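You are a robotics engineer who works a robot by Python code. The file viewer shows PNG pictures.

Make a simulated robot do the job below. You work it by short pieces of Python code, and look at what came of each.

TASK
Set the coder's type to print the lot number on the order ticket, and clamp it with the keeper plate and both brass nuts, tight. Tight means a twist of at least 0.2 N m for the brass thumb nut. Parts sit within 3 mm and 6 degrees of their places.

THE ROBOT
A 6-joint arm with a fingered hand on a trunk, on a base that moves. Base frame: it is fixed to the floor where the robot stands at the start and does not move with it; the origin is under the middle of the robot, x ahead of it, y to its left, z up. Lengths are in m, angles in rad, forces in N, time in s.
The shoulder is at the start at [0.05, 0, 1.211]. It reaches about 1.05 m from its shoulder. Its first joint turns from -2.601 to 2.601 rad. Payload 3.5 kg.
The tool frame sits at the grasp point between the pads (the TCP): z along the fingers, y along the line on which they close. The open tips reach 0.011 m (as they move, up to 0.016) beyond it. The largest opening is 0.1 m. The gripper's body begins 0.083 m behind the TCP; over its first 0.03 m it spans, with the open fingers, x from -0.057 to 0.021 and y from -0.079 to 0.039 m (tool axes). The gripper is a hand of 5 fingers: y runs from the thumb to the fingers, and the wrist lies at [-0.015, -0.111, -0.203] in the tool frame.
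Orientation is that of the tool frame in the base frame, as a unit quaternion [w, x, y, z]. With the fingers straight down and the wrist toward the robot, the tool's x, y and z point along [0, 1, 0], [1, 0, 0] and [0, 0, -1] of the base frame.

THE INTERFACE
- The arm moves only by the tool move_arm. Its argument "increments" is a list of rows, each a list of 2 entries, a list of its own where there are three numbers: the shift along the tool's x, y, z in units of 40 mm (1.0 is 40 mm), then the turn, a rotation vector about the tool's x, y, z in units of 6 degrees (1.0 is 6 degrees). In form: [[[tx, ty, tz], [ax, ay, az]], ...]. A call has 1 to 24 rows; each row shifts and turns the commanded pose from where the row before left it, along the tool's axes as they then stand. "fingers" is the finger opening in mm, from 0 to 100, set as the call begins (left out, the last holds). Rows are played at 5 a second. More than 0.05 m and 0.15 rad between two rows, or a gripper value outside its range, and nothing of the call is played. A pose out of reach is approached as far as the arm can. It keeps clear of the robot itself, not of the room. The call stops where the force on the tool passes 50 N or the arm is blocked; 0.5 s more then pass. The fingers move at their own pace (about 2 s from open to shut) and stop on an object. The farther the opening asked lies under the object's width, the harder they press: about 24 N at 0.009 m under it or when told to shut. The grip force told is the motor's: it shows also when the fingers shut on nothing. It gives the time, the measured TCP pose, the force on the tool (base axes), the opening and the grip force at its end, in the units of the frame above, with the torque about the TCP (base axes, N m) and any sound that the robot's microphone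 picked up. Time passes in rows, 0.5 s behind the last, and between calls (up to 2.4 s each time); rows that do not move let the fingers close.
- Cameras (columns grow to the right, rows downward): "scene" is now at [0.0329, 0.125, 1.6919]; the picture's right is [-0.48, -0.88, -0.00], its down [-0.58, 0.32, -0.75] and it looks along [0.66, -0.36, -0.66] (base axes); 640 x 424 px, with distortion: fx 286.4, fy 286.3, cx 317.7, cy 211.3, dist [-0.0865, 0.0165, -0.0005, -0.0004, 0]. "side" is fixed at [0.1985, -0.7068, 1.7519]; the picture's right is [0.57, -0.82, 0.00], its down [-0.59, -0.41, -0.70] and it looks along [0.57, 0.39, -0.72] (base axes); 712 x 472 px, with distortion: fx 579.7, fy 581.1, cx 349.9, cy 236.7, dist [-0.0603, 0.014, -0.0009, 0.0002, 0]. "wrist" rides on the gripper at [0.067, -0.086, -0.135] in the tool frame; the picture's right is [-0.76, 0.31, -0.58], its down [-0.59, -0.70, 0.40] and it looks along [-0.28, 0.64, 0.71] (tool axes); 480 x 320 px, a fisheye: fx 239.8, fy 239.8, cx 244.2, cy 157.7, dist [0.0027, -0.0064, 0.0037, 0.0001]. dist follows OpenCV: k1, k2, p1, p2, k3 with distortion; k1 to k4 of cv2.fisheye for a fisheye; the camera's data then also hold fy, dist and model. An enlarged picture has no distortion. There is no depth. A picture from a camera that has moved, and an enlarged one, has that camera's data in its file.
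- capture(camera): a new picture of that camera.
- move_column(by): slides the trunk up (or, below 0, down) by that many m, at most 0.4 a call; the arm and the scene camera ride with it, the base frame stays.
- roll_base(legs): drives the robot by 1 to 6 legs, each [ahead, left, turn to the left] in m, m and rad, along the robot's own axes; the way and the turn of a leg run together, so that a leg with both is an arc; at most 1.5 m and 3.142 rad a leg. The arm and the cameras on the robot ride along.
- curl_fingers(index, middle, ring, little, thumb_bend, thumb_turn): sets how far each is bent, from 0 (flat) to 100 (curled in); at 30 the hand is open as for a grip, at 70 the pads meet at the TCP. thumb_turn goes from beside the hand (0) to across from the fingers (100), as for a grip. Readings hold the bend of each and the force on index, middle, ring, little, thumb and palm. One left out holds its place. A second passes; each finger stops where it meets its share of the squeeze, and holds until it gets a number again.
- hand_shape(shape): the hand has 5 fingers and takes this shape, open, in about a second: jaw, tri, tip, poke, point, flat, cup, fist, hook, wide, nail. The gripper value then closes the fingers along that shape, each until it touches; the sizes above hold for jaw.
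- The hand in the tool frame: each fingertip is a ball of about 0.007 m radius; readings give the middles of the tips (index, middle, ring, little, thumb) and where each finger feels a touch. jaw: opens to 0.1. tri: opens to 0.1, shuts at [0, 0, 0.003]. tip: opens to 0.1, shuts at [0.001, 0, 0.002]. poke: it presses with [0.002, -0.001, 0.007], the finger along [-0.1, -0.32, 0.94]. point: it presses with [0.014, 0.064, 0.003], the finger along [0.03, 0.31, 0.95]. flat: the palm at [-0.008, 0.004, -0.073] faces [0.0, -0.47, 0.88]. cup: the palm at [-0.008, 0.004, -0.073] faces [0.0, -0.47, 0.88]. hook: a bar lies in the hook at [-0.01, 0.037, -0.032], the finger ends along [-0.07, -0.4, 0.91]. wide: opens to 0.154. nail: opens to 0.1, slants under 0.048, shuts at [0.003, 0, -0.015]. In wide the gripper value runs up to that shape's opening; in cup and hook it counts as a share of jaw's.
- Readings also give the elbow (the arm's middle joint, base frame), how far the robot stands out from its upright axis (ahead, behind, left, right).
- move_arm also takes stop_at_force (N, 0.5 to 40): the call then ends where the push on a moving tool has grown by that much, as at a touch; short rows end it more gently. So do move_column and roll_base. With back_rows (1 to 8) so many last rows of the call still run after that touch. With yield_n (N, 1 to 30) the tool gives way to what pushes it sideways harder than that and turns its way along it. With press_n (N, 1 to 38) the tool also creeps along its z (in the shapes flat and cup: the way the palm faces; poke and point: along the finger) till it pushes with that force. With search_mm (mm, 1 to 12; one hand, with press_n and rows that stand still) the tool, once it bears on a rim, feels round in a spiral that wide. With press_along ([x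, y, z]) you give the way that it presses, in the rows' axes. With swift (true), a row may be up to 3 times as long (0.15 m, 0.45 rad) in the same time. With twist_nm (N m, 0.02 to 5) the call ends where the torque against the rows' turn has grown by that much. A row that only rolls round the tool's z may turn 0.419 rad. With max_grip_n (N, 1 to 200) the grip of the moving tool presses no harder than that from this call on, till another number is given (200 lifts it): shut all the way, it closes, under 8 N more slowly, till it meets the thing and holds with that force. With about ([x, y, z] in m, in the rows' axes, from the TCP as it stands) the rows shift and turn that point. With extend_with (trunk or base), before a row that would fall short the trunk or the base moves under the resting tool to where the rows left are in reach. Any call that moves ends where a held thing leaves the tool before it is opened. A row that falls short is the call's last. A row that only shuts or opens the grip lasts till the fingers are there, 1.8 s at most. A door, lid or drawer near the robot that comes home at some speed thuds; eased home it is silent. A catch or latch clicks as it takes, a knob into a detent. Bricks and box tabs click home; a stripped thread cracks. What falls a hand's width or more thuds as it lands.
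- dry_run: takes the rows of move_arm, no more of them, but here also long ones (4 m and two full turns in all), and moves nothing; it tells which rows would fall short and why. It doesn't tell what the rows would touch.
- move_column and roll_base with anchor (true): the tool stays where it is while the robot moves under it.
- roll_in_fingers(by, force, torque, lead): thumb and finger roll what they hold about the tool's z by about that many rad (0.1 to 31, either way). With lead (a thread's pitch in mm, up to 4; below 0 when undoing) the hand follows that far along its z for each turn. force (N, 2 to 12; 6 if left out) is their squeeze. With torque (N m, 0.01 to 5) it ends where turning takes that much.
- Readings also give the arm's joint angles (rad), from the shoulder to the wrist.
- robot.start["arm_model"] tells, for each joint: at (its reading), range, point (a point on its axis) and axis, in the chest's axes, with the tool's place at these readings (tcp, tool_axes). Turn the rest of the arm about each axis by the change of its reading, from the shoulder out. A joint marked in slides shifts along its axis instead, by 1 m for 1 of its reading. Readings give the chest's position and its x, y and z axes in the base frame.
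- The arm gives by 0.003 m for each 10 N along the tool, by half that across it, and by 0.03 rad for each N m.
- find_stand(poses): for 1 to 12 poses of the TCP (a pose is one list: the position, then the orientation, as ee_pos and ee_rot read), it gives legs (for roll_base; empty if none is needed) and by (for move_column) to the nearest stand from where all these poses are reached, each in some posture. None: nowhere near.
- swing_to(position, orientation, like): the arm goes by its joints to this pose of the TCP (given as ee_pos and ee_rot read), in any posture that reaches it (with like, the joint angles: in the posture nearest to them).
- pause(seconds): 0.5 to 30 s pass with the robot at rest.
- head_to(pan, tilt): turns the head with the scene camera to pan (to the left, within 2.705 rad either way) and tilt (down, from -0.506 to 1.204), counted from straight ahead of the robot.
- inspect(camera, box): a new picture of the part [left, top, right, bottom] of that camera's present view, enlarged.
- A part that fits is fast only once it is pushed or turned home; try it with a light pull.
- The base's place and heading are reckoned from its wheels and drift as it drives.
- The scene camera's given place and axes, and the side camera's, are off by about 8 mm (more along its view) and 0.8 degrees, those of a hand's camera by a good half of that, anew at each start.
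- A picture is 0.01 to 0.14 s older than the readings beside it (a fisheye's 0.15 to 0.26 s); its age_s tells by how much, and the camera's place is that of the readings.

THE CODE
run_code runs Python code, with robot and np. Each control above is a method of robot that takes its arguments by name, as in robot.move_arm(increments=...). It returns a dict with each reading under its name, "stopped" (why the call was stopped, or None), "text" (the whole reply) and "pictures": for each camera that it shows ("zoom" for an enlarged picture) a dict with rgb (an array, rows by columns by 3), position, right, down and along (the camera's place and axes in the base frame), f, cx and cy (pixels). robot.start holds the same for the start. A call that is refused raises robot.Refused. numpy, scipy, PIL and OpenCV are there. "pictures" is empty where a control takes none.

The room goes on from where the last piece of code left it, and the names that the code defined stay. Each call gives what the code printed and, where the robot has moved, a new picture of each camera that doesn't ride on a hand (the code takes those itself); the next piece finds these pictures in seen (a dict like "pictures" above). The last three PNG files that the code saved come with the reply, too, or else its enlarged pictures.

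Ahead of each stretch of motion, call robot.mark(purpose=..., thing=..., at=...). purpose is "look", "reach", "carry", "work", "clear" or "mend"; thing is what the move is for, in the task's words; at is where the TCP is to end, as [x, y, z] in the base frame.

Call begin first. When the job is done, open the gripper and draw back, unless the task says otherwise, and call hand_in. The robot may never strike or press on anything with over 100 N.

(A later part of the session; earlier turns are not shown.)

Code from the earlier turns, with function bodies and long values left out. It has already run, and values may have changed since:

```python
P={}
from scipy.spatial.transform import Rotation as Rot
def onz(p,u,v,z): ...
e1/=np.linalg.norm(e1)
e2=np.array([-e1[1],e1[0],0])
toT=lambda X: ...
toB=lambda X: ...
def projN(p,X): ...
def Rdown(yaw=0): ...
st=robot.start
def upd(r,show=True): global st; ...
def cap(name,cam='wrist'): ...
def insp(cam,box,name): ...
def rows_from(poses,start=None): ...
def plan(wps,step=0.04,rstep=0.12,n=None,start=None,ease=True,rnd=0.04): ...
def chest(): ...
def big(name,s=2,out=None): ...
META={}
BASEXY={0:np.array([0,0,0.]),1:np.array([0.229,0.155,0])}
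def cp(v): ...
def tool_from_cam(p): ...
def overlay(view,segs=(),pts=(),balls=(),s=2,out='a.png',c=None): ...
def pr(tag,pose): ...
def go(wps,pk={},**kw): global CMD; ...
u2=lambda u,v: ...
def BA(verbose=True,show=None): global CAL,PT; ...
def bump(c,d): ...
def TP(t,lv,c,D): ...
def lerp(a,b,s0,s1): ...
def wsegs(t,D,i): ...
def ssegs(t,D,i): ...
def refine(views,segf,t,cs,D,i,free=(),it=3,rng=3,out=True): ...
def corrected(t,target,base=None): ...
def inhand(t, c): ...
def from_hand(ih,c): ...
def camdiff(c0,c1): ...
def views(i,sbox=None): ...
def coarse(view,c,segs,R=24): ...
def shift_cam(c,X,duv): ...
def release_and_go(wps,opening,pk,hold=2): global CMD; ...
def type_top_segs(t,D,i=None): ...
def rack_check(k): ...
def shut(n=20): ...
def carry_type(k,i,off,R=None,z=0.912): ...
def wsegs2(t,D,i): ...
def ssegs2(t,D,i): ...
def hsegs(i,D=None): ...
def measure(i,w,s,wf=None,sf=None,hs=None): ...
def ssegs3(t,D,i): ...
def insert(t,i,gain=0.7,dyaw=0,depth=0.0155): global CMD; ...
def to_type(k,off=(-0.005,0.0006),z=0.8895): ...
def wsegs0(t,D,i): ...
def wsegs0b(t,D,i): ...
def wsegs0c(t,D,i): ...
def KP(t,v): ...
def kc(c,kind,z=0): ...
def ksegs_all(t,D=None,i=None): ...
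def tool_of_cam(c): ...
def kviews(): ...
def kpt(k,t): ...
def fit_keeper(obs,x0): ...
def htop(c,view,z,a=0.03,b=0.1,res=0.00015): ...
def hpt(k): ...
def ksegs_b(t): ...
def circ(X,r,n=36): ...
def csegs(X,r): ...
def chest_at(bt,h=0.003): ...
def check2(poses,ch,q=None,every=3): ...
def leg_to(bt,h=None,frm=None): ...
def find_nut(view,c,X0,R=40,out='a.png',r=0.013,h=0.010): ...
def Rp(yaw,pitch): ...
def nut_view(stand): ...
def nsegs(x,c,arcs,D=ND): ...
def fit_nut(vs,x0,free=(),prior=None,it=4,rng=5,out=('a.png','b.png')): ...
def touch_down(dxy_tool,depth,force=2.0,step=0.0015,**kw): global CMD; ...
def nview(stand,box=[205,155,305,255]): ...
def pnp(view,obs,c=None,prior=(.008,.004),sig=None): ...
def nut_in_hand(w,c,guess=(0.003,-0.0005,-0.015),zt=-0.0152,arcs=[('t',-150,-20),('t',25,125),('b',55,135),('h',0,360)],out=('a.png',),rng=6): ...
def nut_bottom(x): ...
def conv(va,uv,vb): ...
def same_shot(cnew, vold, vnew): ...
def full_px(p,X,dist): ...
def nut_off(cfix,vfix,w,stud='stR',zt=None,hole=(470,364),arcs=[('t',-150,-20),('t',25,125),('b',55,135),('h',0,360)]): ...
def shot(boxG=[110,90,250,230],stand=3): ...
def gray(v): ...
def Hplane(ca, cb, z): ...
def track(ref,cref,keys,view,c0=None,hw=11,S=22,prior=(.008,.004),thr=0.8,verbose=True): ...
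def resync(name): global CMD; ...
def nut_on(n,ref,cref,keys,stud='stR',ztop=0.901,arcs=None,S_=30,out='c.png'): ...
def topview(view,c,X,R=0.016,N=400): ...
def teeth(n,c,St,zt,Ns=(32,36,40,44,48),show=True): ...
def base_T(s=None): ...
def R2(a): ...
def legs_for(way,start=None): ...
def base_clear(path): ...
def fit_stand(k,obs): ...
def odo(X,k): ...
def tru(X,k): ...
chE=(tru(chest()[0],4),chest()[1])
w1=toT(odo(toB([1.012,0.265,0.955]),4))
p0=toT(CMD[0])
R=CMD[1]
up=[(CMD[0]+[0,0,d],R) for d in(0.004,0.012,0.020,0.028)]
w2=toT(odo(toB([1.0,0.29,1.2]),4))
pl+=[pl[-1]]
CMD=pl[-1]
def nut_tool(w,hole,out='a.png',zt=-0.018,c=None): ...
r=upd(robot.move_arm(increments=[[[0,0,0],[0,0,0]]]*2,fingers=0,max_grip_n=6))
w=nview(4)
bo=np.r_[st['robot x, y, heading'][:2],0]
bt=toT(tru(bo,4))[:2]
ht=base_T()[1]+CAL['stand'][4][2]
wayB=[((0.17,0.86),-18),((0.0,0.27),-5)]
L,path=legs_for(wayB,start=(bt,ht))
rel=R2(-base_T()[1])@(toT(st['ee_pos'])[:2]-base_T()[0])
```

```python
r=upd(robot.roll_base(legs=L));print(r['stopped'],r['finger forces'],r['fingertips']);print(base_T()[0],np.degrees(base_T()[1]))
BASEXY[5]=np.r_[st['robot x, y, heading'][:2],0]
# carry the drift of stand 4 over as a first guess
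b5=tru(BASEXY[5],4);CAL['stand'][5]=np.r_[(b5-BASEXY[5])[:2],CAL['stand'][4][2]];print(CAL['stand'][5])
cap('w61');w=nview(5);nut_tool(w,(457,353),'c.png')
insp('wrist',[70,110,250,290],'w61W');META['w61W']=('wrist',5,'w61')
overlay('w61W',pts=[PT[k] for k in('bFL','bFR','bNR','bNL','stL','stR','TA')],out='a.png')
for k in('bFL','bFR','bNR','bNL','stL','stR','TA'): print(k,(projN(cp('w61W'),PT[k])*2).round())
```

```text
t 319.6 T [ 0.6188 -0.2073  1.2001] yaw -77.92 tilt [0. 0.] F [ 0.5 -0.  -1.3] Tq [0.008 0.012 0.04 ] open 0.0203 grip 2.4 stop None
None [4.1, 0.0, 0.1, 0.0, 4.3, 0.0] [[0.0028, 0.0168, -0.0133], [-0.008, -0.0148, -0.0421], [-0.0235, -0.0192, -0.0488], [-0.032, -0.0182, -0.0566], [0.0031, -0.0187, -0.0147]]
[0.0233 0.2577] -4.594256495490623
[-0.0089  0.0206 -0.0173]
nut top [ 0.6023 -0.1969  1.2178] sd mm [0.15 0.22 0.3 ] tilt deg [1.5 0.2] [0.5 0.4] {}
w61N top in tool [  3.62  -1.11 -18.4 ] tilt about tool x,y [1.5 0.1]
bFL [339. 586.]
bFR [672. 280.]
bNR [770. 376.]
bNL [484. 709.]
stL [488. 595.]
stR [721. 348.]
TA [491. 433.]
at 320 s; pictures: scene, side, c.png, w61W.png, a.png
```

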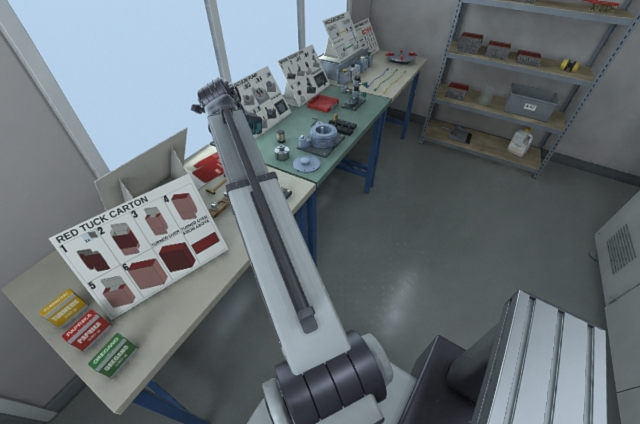

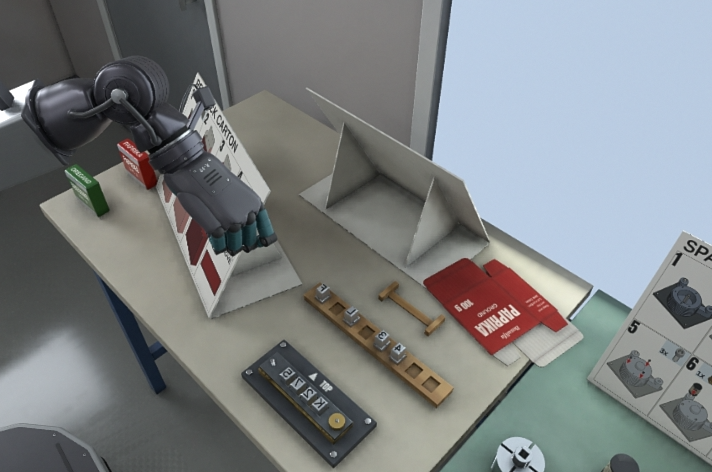

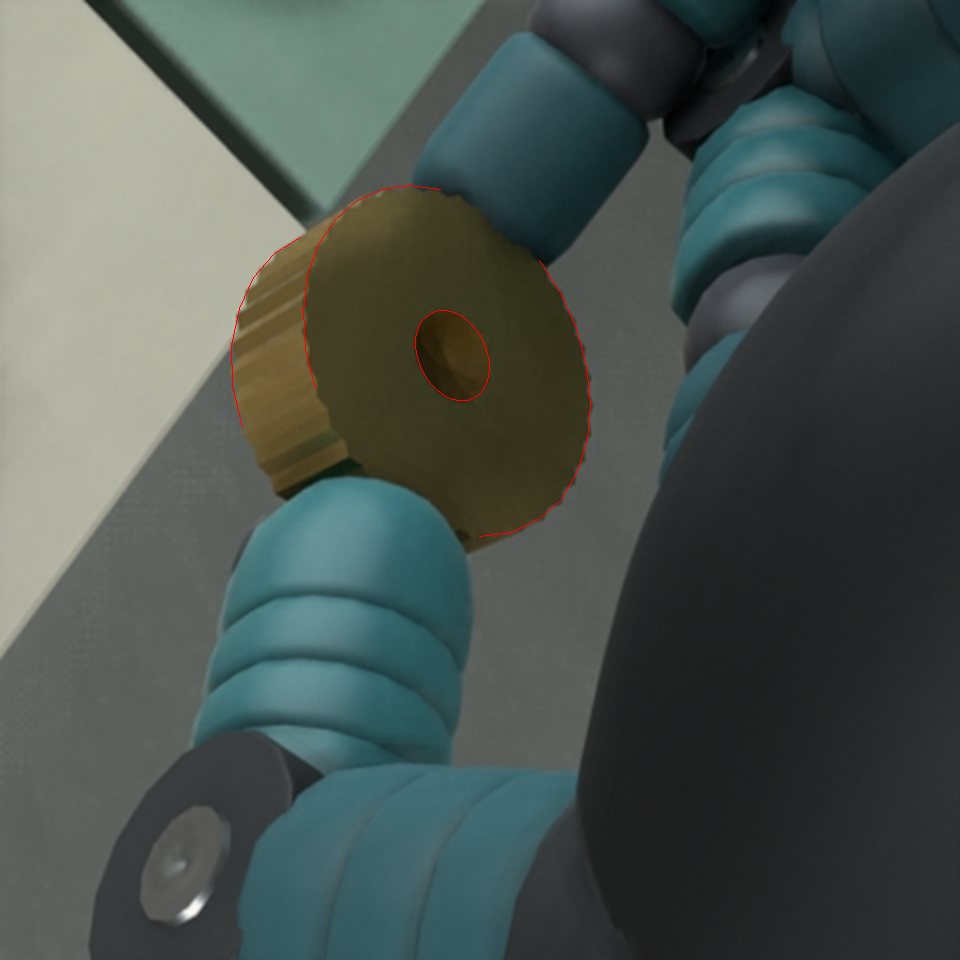

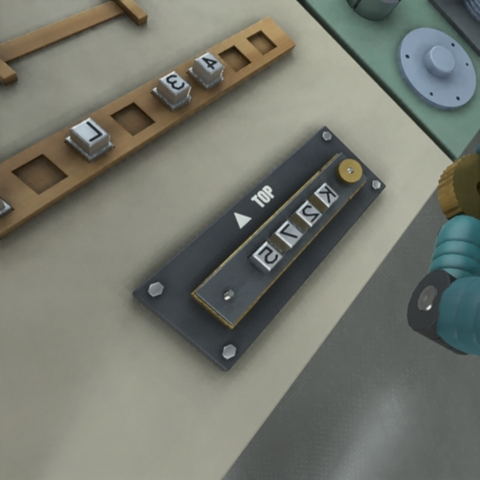

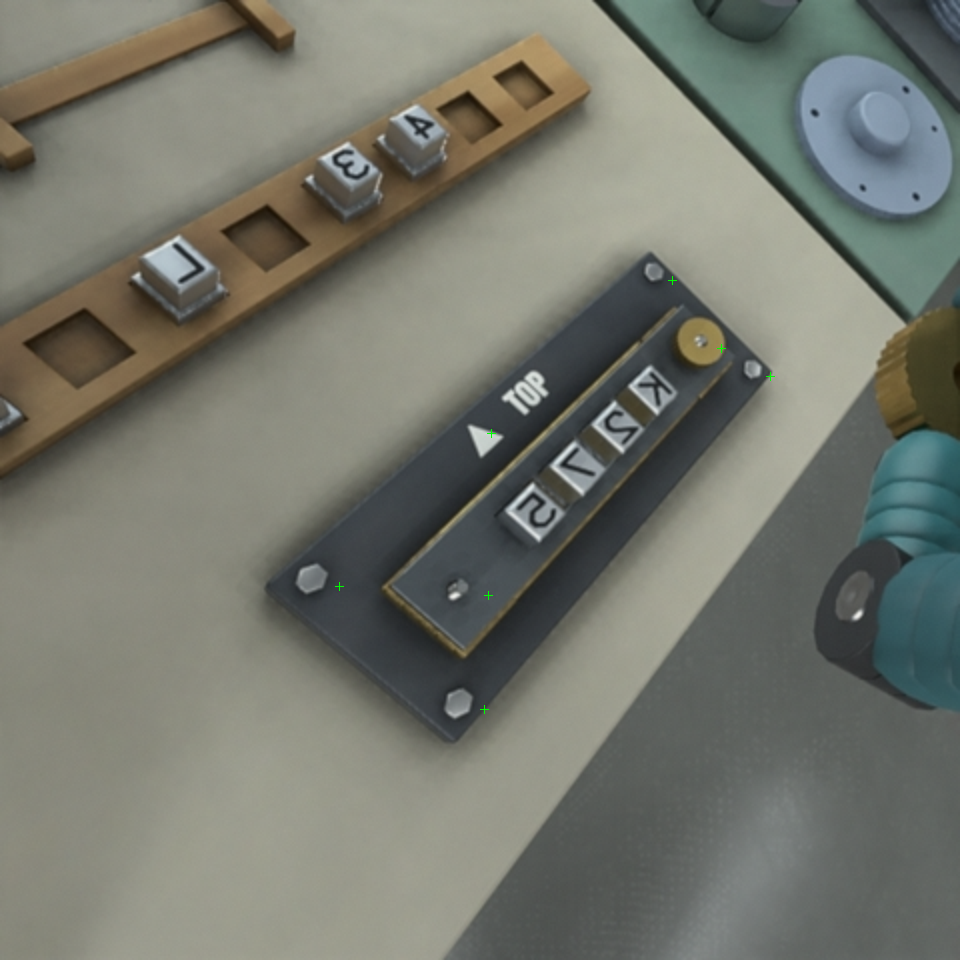

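```python
fit_stand(5,[('w61W',PT[k],uv,1) for k,uv in {'bFL':(311,578),'bFR':(654,271),'bNR':(752,369),'bNL':(458,703),'stL':(455,588),'stR':(701,341),'TA':(468,424)}.items()])
resync('w61');SL=PT['stL'];dth=CAL['stand'][5][2]
R1=Rdown(np.radians(20)-dth);NT=np.array([0.0035,-0.001,0]);tp=odo(SL,5)-R1@NT;tp[2]=0.918
ch5=(tru(chest()[0],5),Rot.from_rotvec([0,0,dth]).as_matrix()@chest()[1])
Rm=Rdown(np.radians(12)-dth)
pl=plan([(toT(tp)+[0,0,0.05],Rm),(toT(tp),R1)],start=CMD,step=0.025,rstep=0.11);pl+=[pl[-1]]*2
check2([(tru(p,5),R_) for p,R_ in pl],ch5,every=5);print(len(pl))
```

```text
stand 5 [-0.0199  0.0183 -0.0177] [-0.7  0.2  0.1  0.4  0.3  0.  -0.5 -0.   2.5 -0.6  0.4 -0.6 -0.5  0.4]
0 [ 0.5888 -0.2028  1.1948] [ 0.538  1.865 -0.     0.164 -0.401 -1.357  0.675] 
5 [ 0.5961 -0.2011  1.1218] [ 0.616  1.756 -0.     0.137 -0.074 -1.115  0.124] 
10 [ 0.6039 -0.1992  1.0445] [ 0.695  1.628  0.     0.15   0.335 -1.068 -0.573] 
15 [ 0.6112 -0.1975  0.9647] [ 0.739  1.507 -0.     0.201  0.596 -1.223 -1.195] 
20 [ 0.6116 -0.1974  0.918 ] [ 0.745  1.441  0.     0.22   0.636 -1.252 -1.357] 
clearance [((0.126, 16), ('idx', 'tuck')), ((0.131, 20), ('palm', 'tuck')), ((0.168, 20), ('wrist', 'tuck')), ((0.171, 16), ('lit', 'tuck')), ((0.179, 8), ('thumb', 'tuck'))]
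21
at 320 s; pictures: none, as the robot has not moved
```

```python
r=upd(robot.move_arm(increments=rows_from(pl,CMD)));CMD=pl[-1];print(r['stopped'],r['finger forces'],r['fingertips'])
n=shot([130,110,280,260],stand=5);cap('tmp')
overlay(n+'G',pts=[PT[k] for k in('bFL','bNL','stL','TA')],out='c.png');big(n+'N',out='a.png');big(n+'G',out='b.png')
```

```text
t 324.0 T [ 0.6409 -0.2017  0.9169] yaw 20.71 tilt [ 0.1  -0.06] F [-0.1  0.4 -0.3] Tq [-0.012  0.008 -0.01 ] open 0.021 grip 3.2 stop None
None [3.5, 0.1, 0.0, 0.1, 4.1, 0.0] [[0.0028, 0.0168, -0.0133], [-0.008, -0.0148, -0.0421], [-0.0228, -0.0179, -0.0499], [-0.033, -0.0173, -0.0565], [0.0031, -0.0203, -0.0152]]
w62
at 324 s; pictures: scene, side, c.png, a.png, b.png
```

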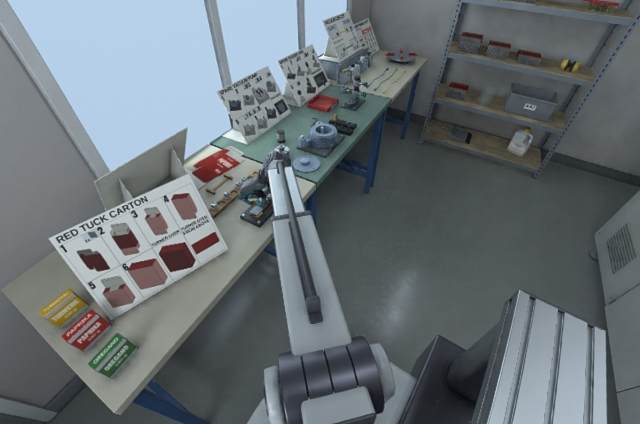

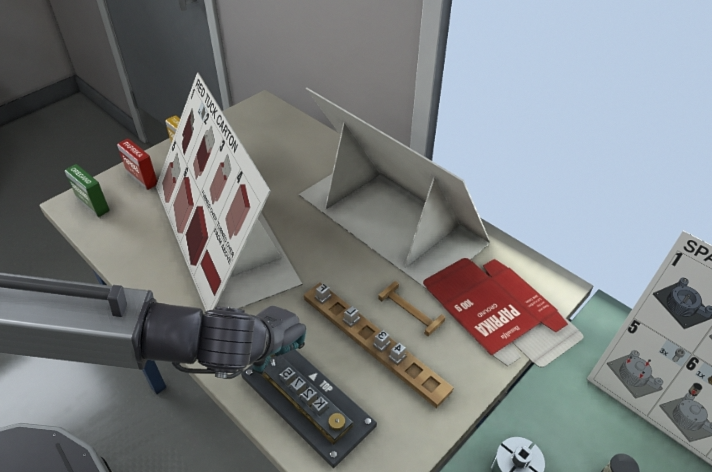

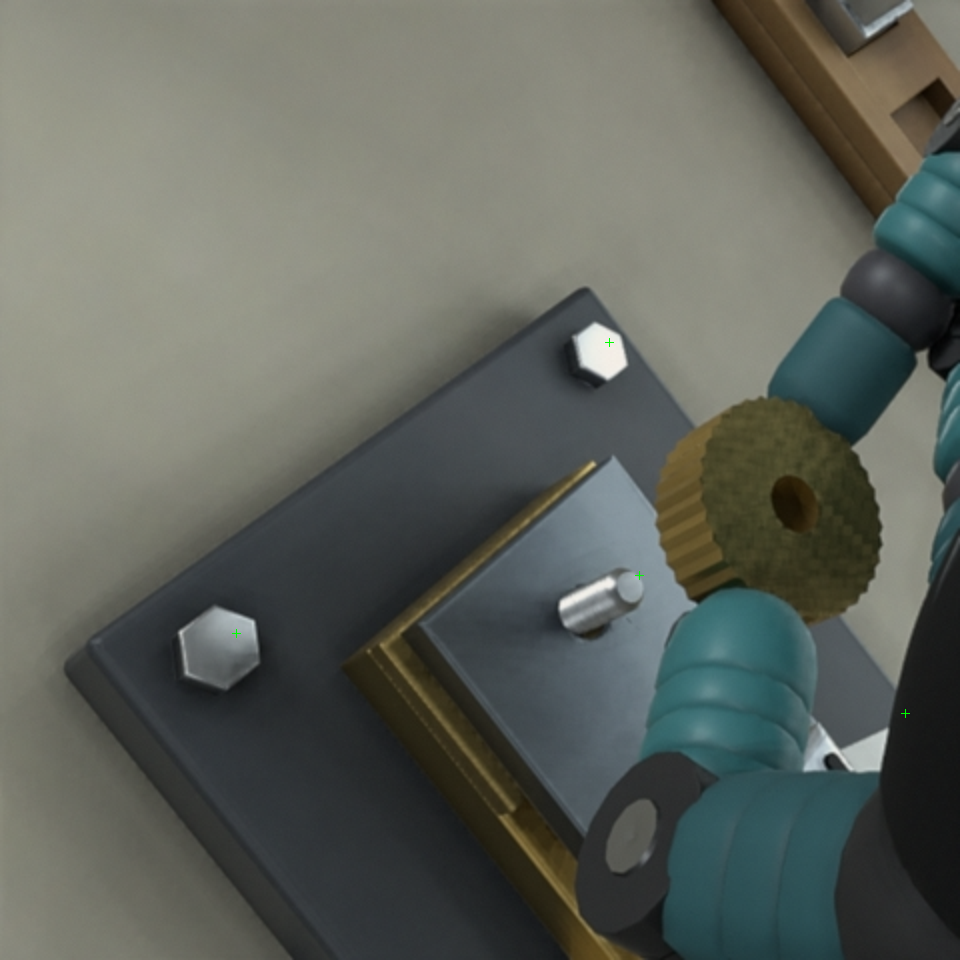

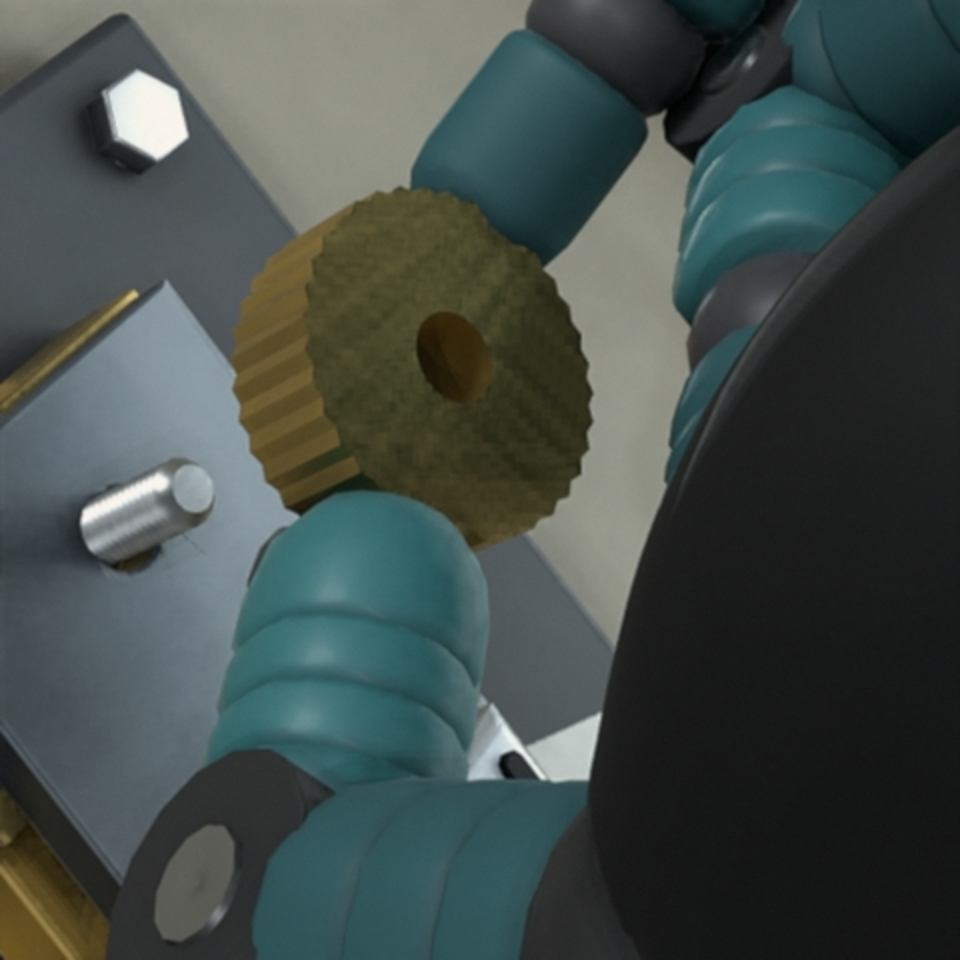

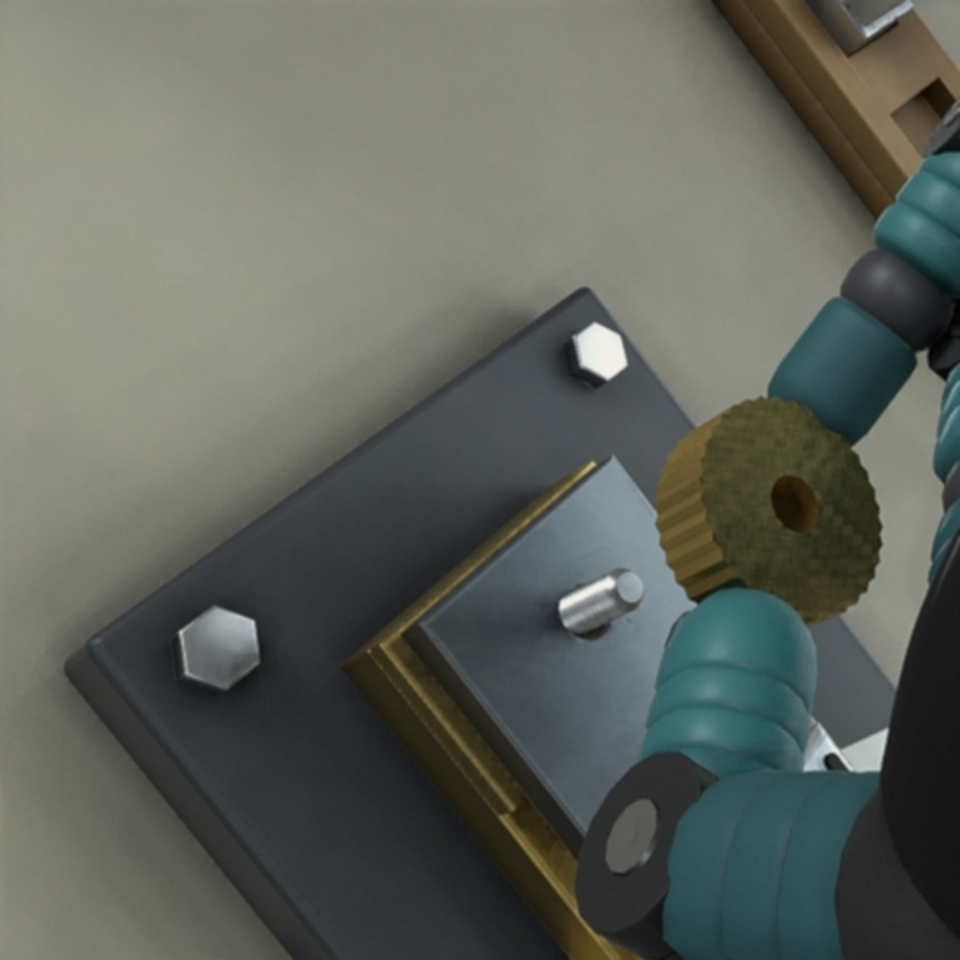

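```python
insp('wrist',[135,190,195,250],'w62B');META['w62B']=('wrist',5,'w62');big('w62B',out='b.png')
obs={'bFL':conv('w62N',(146,116),'w62G'),'bNL':(220,646),'stL':conv('w62N',(193,488),'w62G')};print(obs)
for pr_ in((.008,.004),(.008,.002),(.008,.008)):
    c62=pnp('w62G',obs,prior=pr_);cN=same_shot(c62,'w62G','w62N');pr('true',tool_of_cam(cN))
    x=nut_tool('w62N',(454,357),c=cN);print('nut-stud',(toT(x[:3]-SL)*1000).round(2))
pr('odo',tool_from_cam(P['tmp']))
insp('side',[235,315,315,395],'s62');META['s62']=('side',5,'s62');overlay('s62',pts=[SL,x[:3]],out='c.png')
```

```text
{'bFL': (np.float64(600.5575603796638), np.float64(351.7672587162856)), 'bNL': (220, 646), 'stL': (np.float64(630.2168969081852), np.float64(586.5177520909684))}
pnp [ 0.9 -0.6  2.2  2.7  1.2 -0. ] {}
true [ 0.6128 -0.1972  0.9162] yaw 19.82 tilt [0.18 0.05]
nut top [ 0.6099 -0.1942  0.9353] sd mm [0.23 0.11 0.28] tilt deg [0.2 1.2] [0.4 0.4] {}
w62N top in tool [  3.86  -1.65 -19.08] tilt about tool x,y [1.1 0.6]
nut-stud [ 0.43  0.28 35.42]
pnp [ 1.1 -1.   2.2  0.7  0.4 -0. ] {}
true [ 0.6128 -0.1972  0.9163] yaw 19.77 tilt [0.07 0.01]
nut top [ 0.6099 -0.1942  0.9353] sd mm [0.23 0.11 0.28] tilt deg [0.1 1.3] [0.4 0.4] {}
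w62N top in tool [  3.86  -1.64 -19.07] tilt about tool x,y [1.2 0.6]
nut-stud [ 0.49  0.3  35.5 ]
pnp [ 0.5  0.   2.2  6.   2.9 -0.1] {}
true [ 0.6128 -0.1973  0.916 ] yaw 19.89 tilt [0.37 0.1 ]
nut top [ 0.6098 -0.1942  0.9351] sd mm [0.23 0.11 0.28] tilt deg [0.2 1. ] [0.4 0.4] {}
w62N top in tool [  3.86  -1.65 -19.08] tilt about tool x,y [0.9 0.6]
nut-stud [ 0.35  0.23 35.26]
odo [ 0.641  -0.2012  0.9167] yaw 20.77 tilt [ 0.03 -0.  ]
at 324 s; pictures: a.png, s62.png, c.png
```

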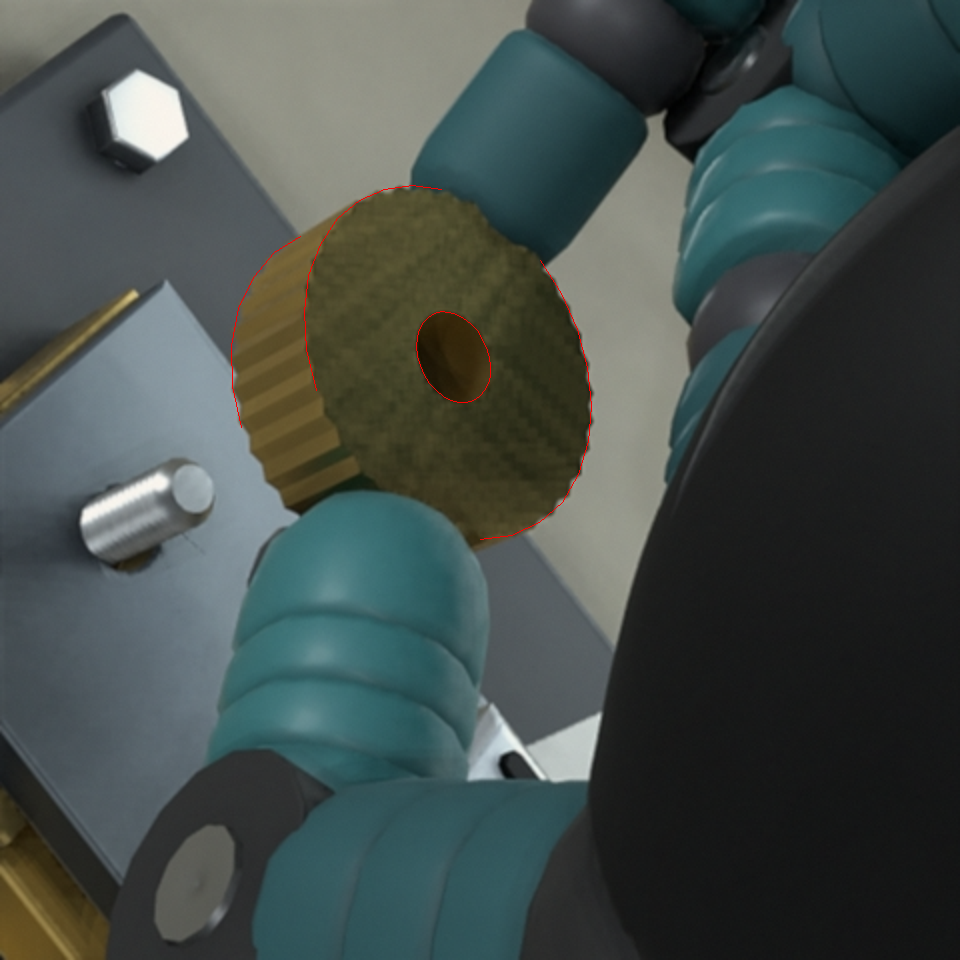

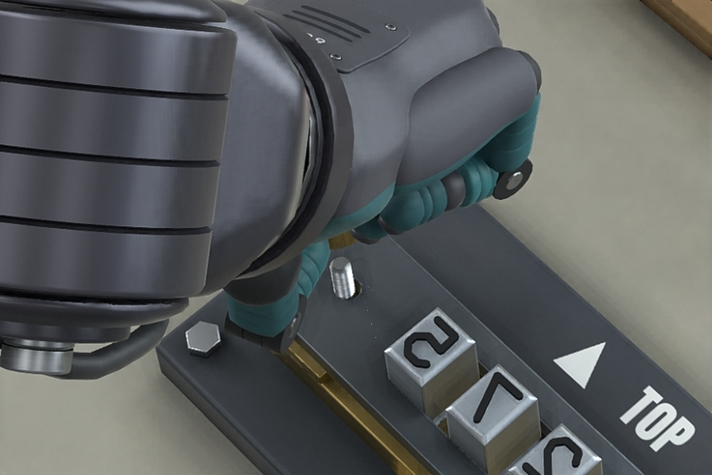

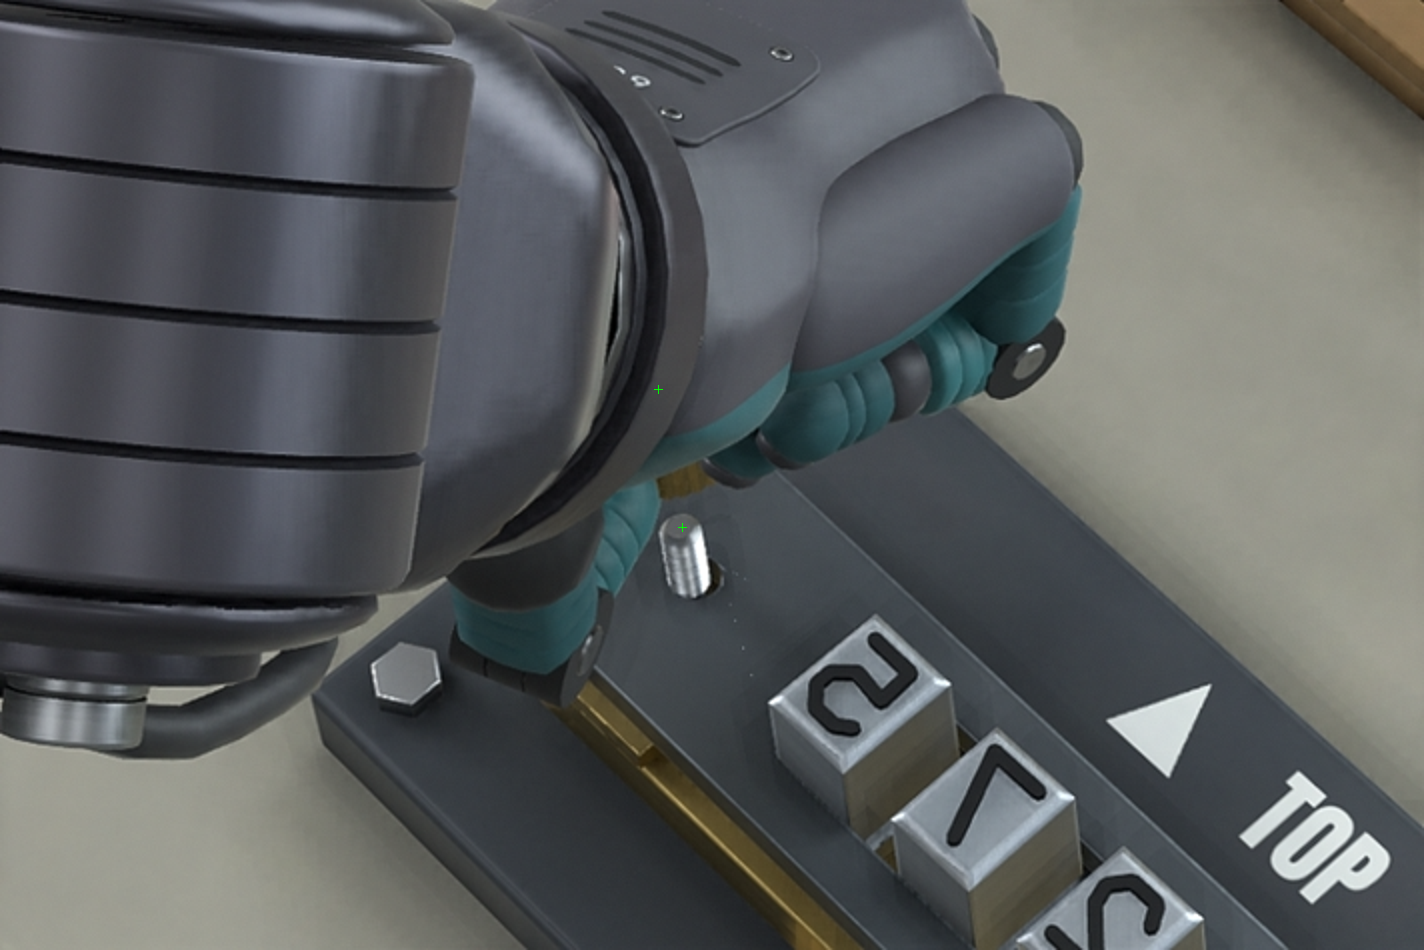

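```python
cN=same_shot(c62,'w62G','w62N');c62=pnp('w62G',obs,prior=(.008,.003));cN=same_shot(c62,'w62G','w62N')
for k,(uv,z) in {'LkFL':((612,457),0.8853),'LkNL':((420,624),0.8853),'LbN':((220,646),PT['bNL'][2]),'LbF':((600.5,351.8),PT['bFL'][2]),'LpF':((586,288),0.8625),'LpN':((90,643),0.8625),'LzN':((344,667),0.8625),'Lno':((507,813),0.876),'LzT':((378,646),0.879)}.items(): PT[k]=onz(c62,*u2(*uv),z);print(k,toT(PT[k]))
print(toT(PT['pLFL']),toT(PT['pLNL']),toT(PT['bNL']))
KL=['LkFL','LkNL','LbN','LbF','LpF','LpN']
tgt=toT(CMD[0])+np.array([-0.0004,-0.0002,-0.0211])
r=go([(tgt,CMD[1])],pk=dict(step=0.007),hold=2);print(r['finger forces'])
n=shot([130,110,280,260],stand=5)
c63=track('w62G',c62,KL,n+'G',S=30,prior=(.008,.003));cN=same_shot(c63,n+'G',n+'N');pr('true',tool_of_cam(cN));x=nut_tool(n+'N',(454,357),c=cN);print('nut-stud',(toT(x[:3]-SL)*1000).round(2))
overlay(n+'N',segs=csegs(np.r_[SL[:2],0.8853],0.003)+csegs(SL,0.003)+nsegs(x,cN,[('t',0,360),('b',0,360),('h',0,360)]),c=cN,out='a.png')
insp('side',[250,330,300,380],'s63');META['s63']=('side',5,'s63');overlay('s63',segs=nsegs(x,None,[('b',0,360)])+csegs(np.r_[SL[:2],0.8853],0.003),out='c.png')
```

```text
pnp [ 1.  -0.8  2.2  1.6  0.7 -0. ] {}
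LkFL [ 0.6307 -0.1817  0.8853]
LkNL [ 0.5908 -0.1814  0.8853]
LbN [ 0.5752 -0.1681  0.8706]
LbF [ 0.6532 -0.1687  0.8702]
LpF [ 0.6656 -0.1583  0.8625]
LpN [ 0.5661 -0.1578  0.8625]
LzN [ 0.5893 -0.1811  0.8625]
Lno [ 0.5885 -0.2088  0.876 ]
LzT [ 0.5876 -0.1805  0.879 ]
[ 0.6317 -0.1806  0.8794] [ 0.5871 -0.1804  0.8801] [ 0.5753 -0.1681  0.8706]
t 325.5 T [ 0.6408 -0.2018  0.896 ] yaw 20.71 tilt [ 0.1  -0.06] F [ 0.4 -0.6 -0.3] Tq [ 0.023 -0.016  0.01 ] open 0.0211 grip 2.8 stop None
[3.2, 0.0, 0.0, 0.0, 3.6, 0.1]
w63
track 5 of 6 [ 0.9 -1.   1.7  1.1 -1.7 -1.1] rms 0.17
true [ 0.6133 -0.1968  0.8965] yaw 19.76 tilt [-0.01 -0.04]
nut top [ 0.6107 -0.1939  0.9154] sd mm [0.22 0.11 0.28] tilt deg [0.  1.6] [0.4 0.5] {}
w63N top in tool [  3.69  -1.5  -18.91] tilt about tool x,y [1.5 0.6]
nut-stud [ 1.23  0.6  15.6 ]
at 326 s; pictures: scene, side, a.png, s63.png, c.png
```

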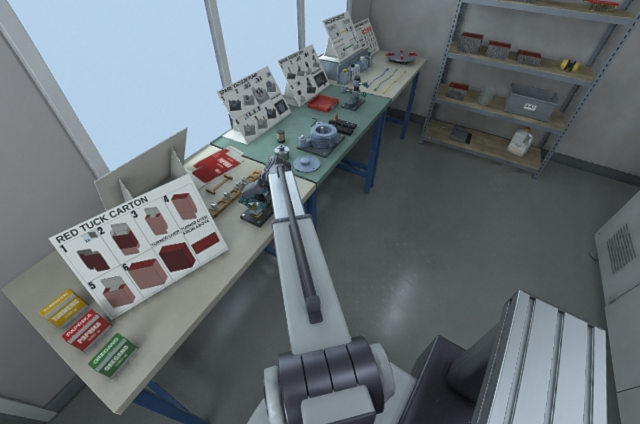

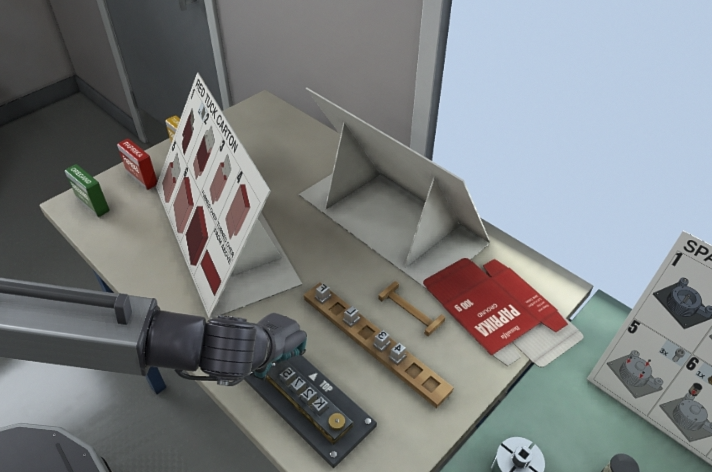

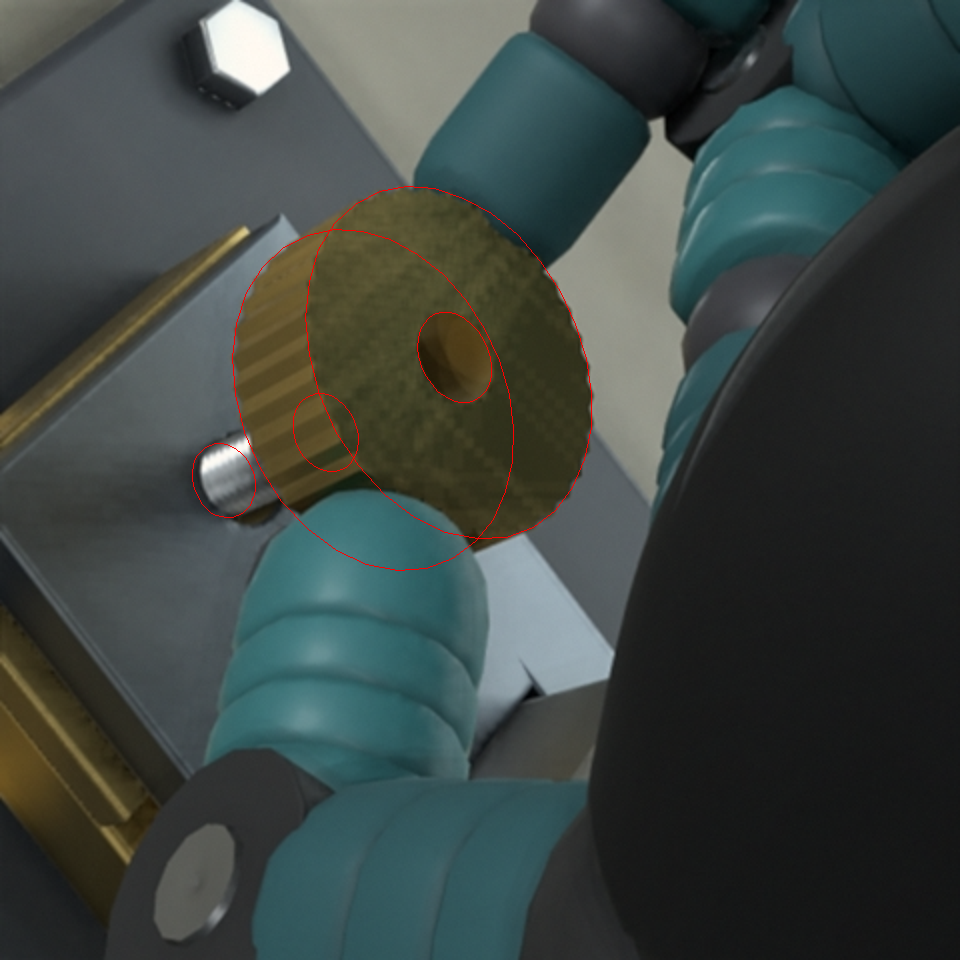

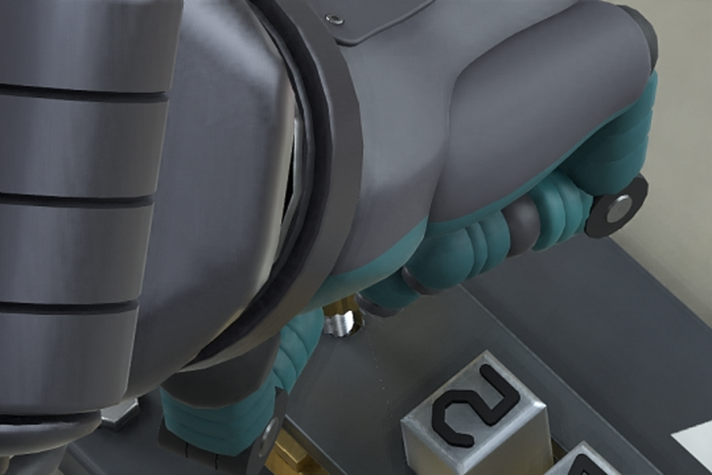

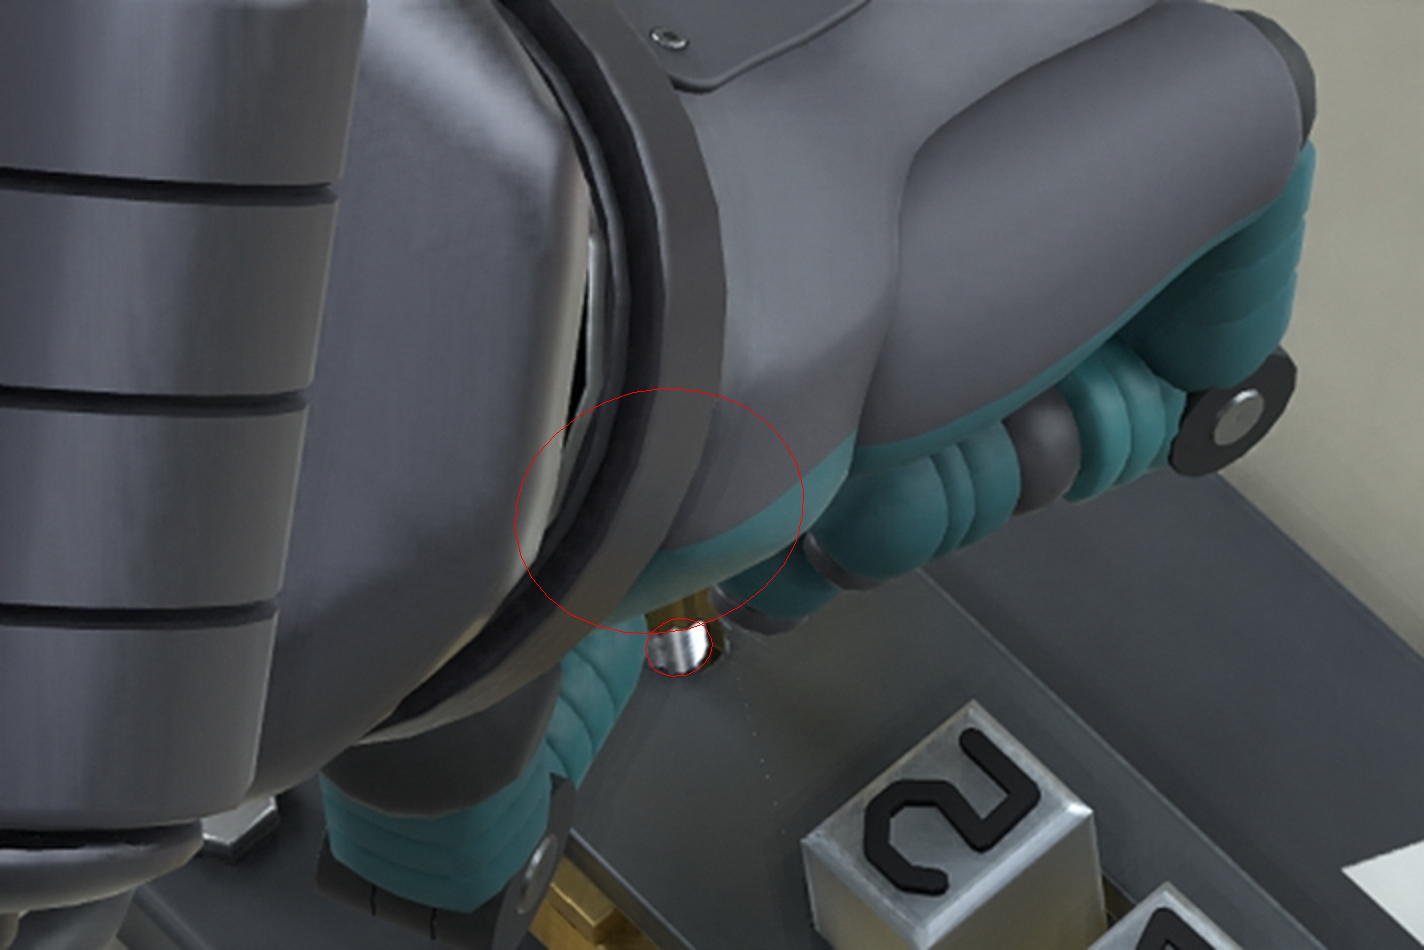

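```python
for keys,pr_ in((['LkFL','LkNL','LbN','LbF'],(.008,.003)),(['LkFL','LkNL','LbN','LbF','LzT','Lno'],(.008,.003)),(['LkFL','LkNL','LbN','LbF'],(.008,.001))):
    c63=track('w62G',c62,keys,'w63G',S=30,prior=pr_,hw=16,thr=0.7);cN=same_shot(c63,'w63G','w63N');pr('true',tool_of_cam(cN));x=nut_tool('w63N',(454,357),c=cN);print('nut-stud',(toT(x[:3]-SL)*1000).round(2))
overlay('w63G',pts=[PT[k] for k in KL+['LzT','Lno']],segs=csegs(np.r_[SL[:2],0.8853],0.003),c=c63,out='b.png')
overlay('w62N',segs=csegs(np.r_[SL[:2],0.8853],0.003)+csegs(SL-[0,0,.0012],0.003)+csegs(SL,0.0018),c=same_shot(c62,'w62G','w62N'),out='c.png')
```

```text
track 4 of 4 [ 0.8 -0.9  1.8  1.4 -0.9 -0.6] rms 0.11
true [ 0.6134 -0.1969  0.8965] yaw 19.73 tilt [ 0.04 -0.03]
nut top [ 0.6107 -0.1939  0.9154] sd mm [0.22 0.11 0.28] tilt deg [0.  1.6] [0.4 0.5] {}
w63N top in tool [  3.69  -1.5  -18.91] tilt about tool x,y [1.5 0.5]
nut-stud [ 1.29  0.58 15.54]
track 6 of 6 [ 0.9 -1.1  1.5  0.9 -1.2 -0.3] rms 0.2
true [ 0.6132 -0.1969  0.8967] yaw 19.71 tilt [ 0.01 -0.03]
nut top [ 0.6105 -0.1939  0.9156] sd mm [0.22 0.11 0.28] tilt deg [0.  1.6] [0.4 0.5] {}
w63N top in tool [  3.69  -1.5  -18.91] tilt about tool x,y [1.5 0.6]
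nut-stud [ 1.12  0.58 15.78]
track 4 of 4 [ 0.7 -1.1  1.7  0.3 -0.2 -0.3] rms 0.18
true [ 0.6134 -0.1969  0.8965] yaw 19.67 tilt [ 0.03 -0.07]
nut top [ 0.6107 -0.1939  0.9154] sd mm [0.22 0.11 0.28] tilt deg [-0.   1.6] [0.4 0.5] {}
w63N top in tool [  3.69  -1.5  -18.91] tilt about tool x,y [1.5 0.5]
nut-stud [ 1.27  0.6  15.57]
at 326 s; pictures: a.png, b.png, c.png
```

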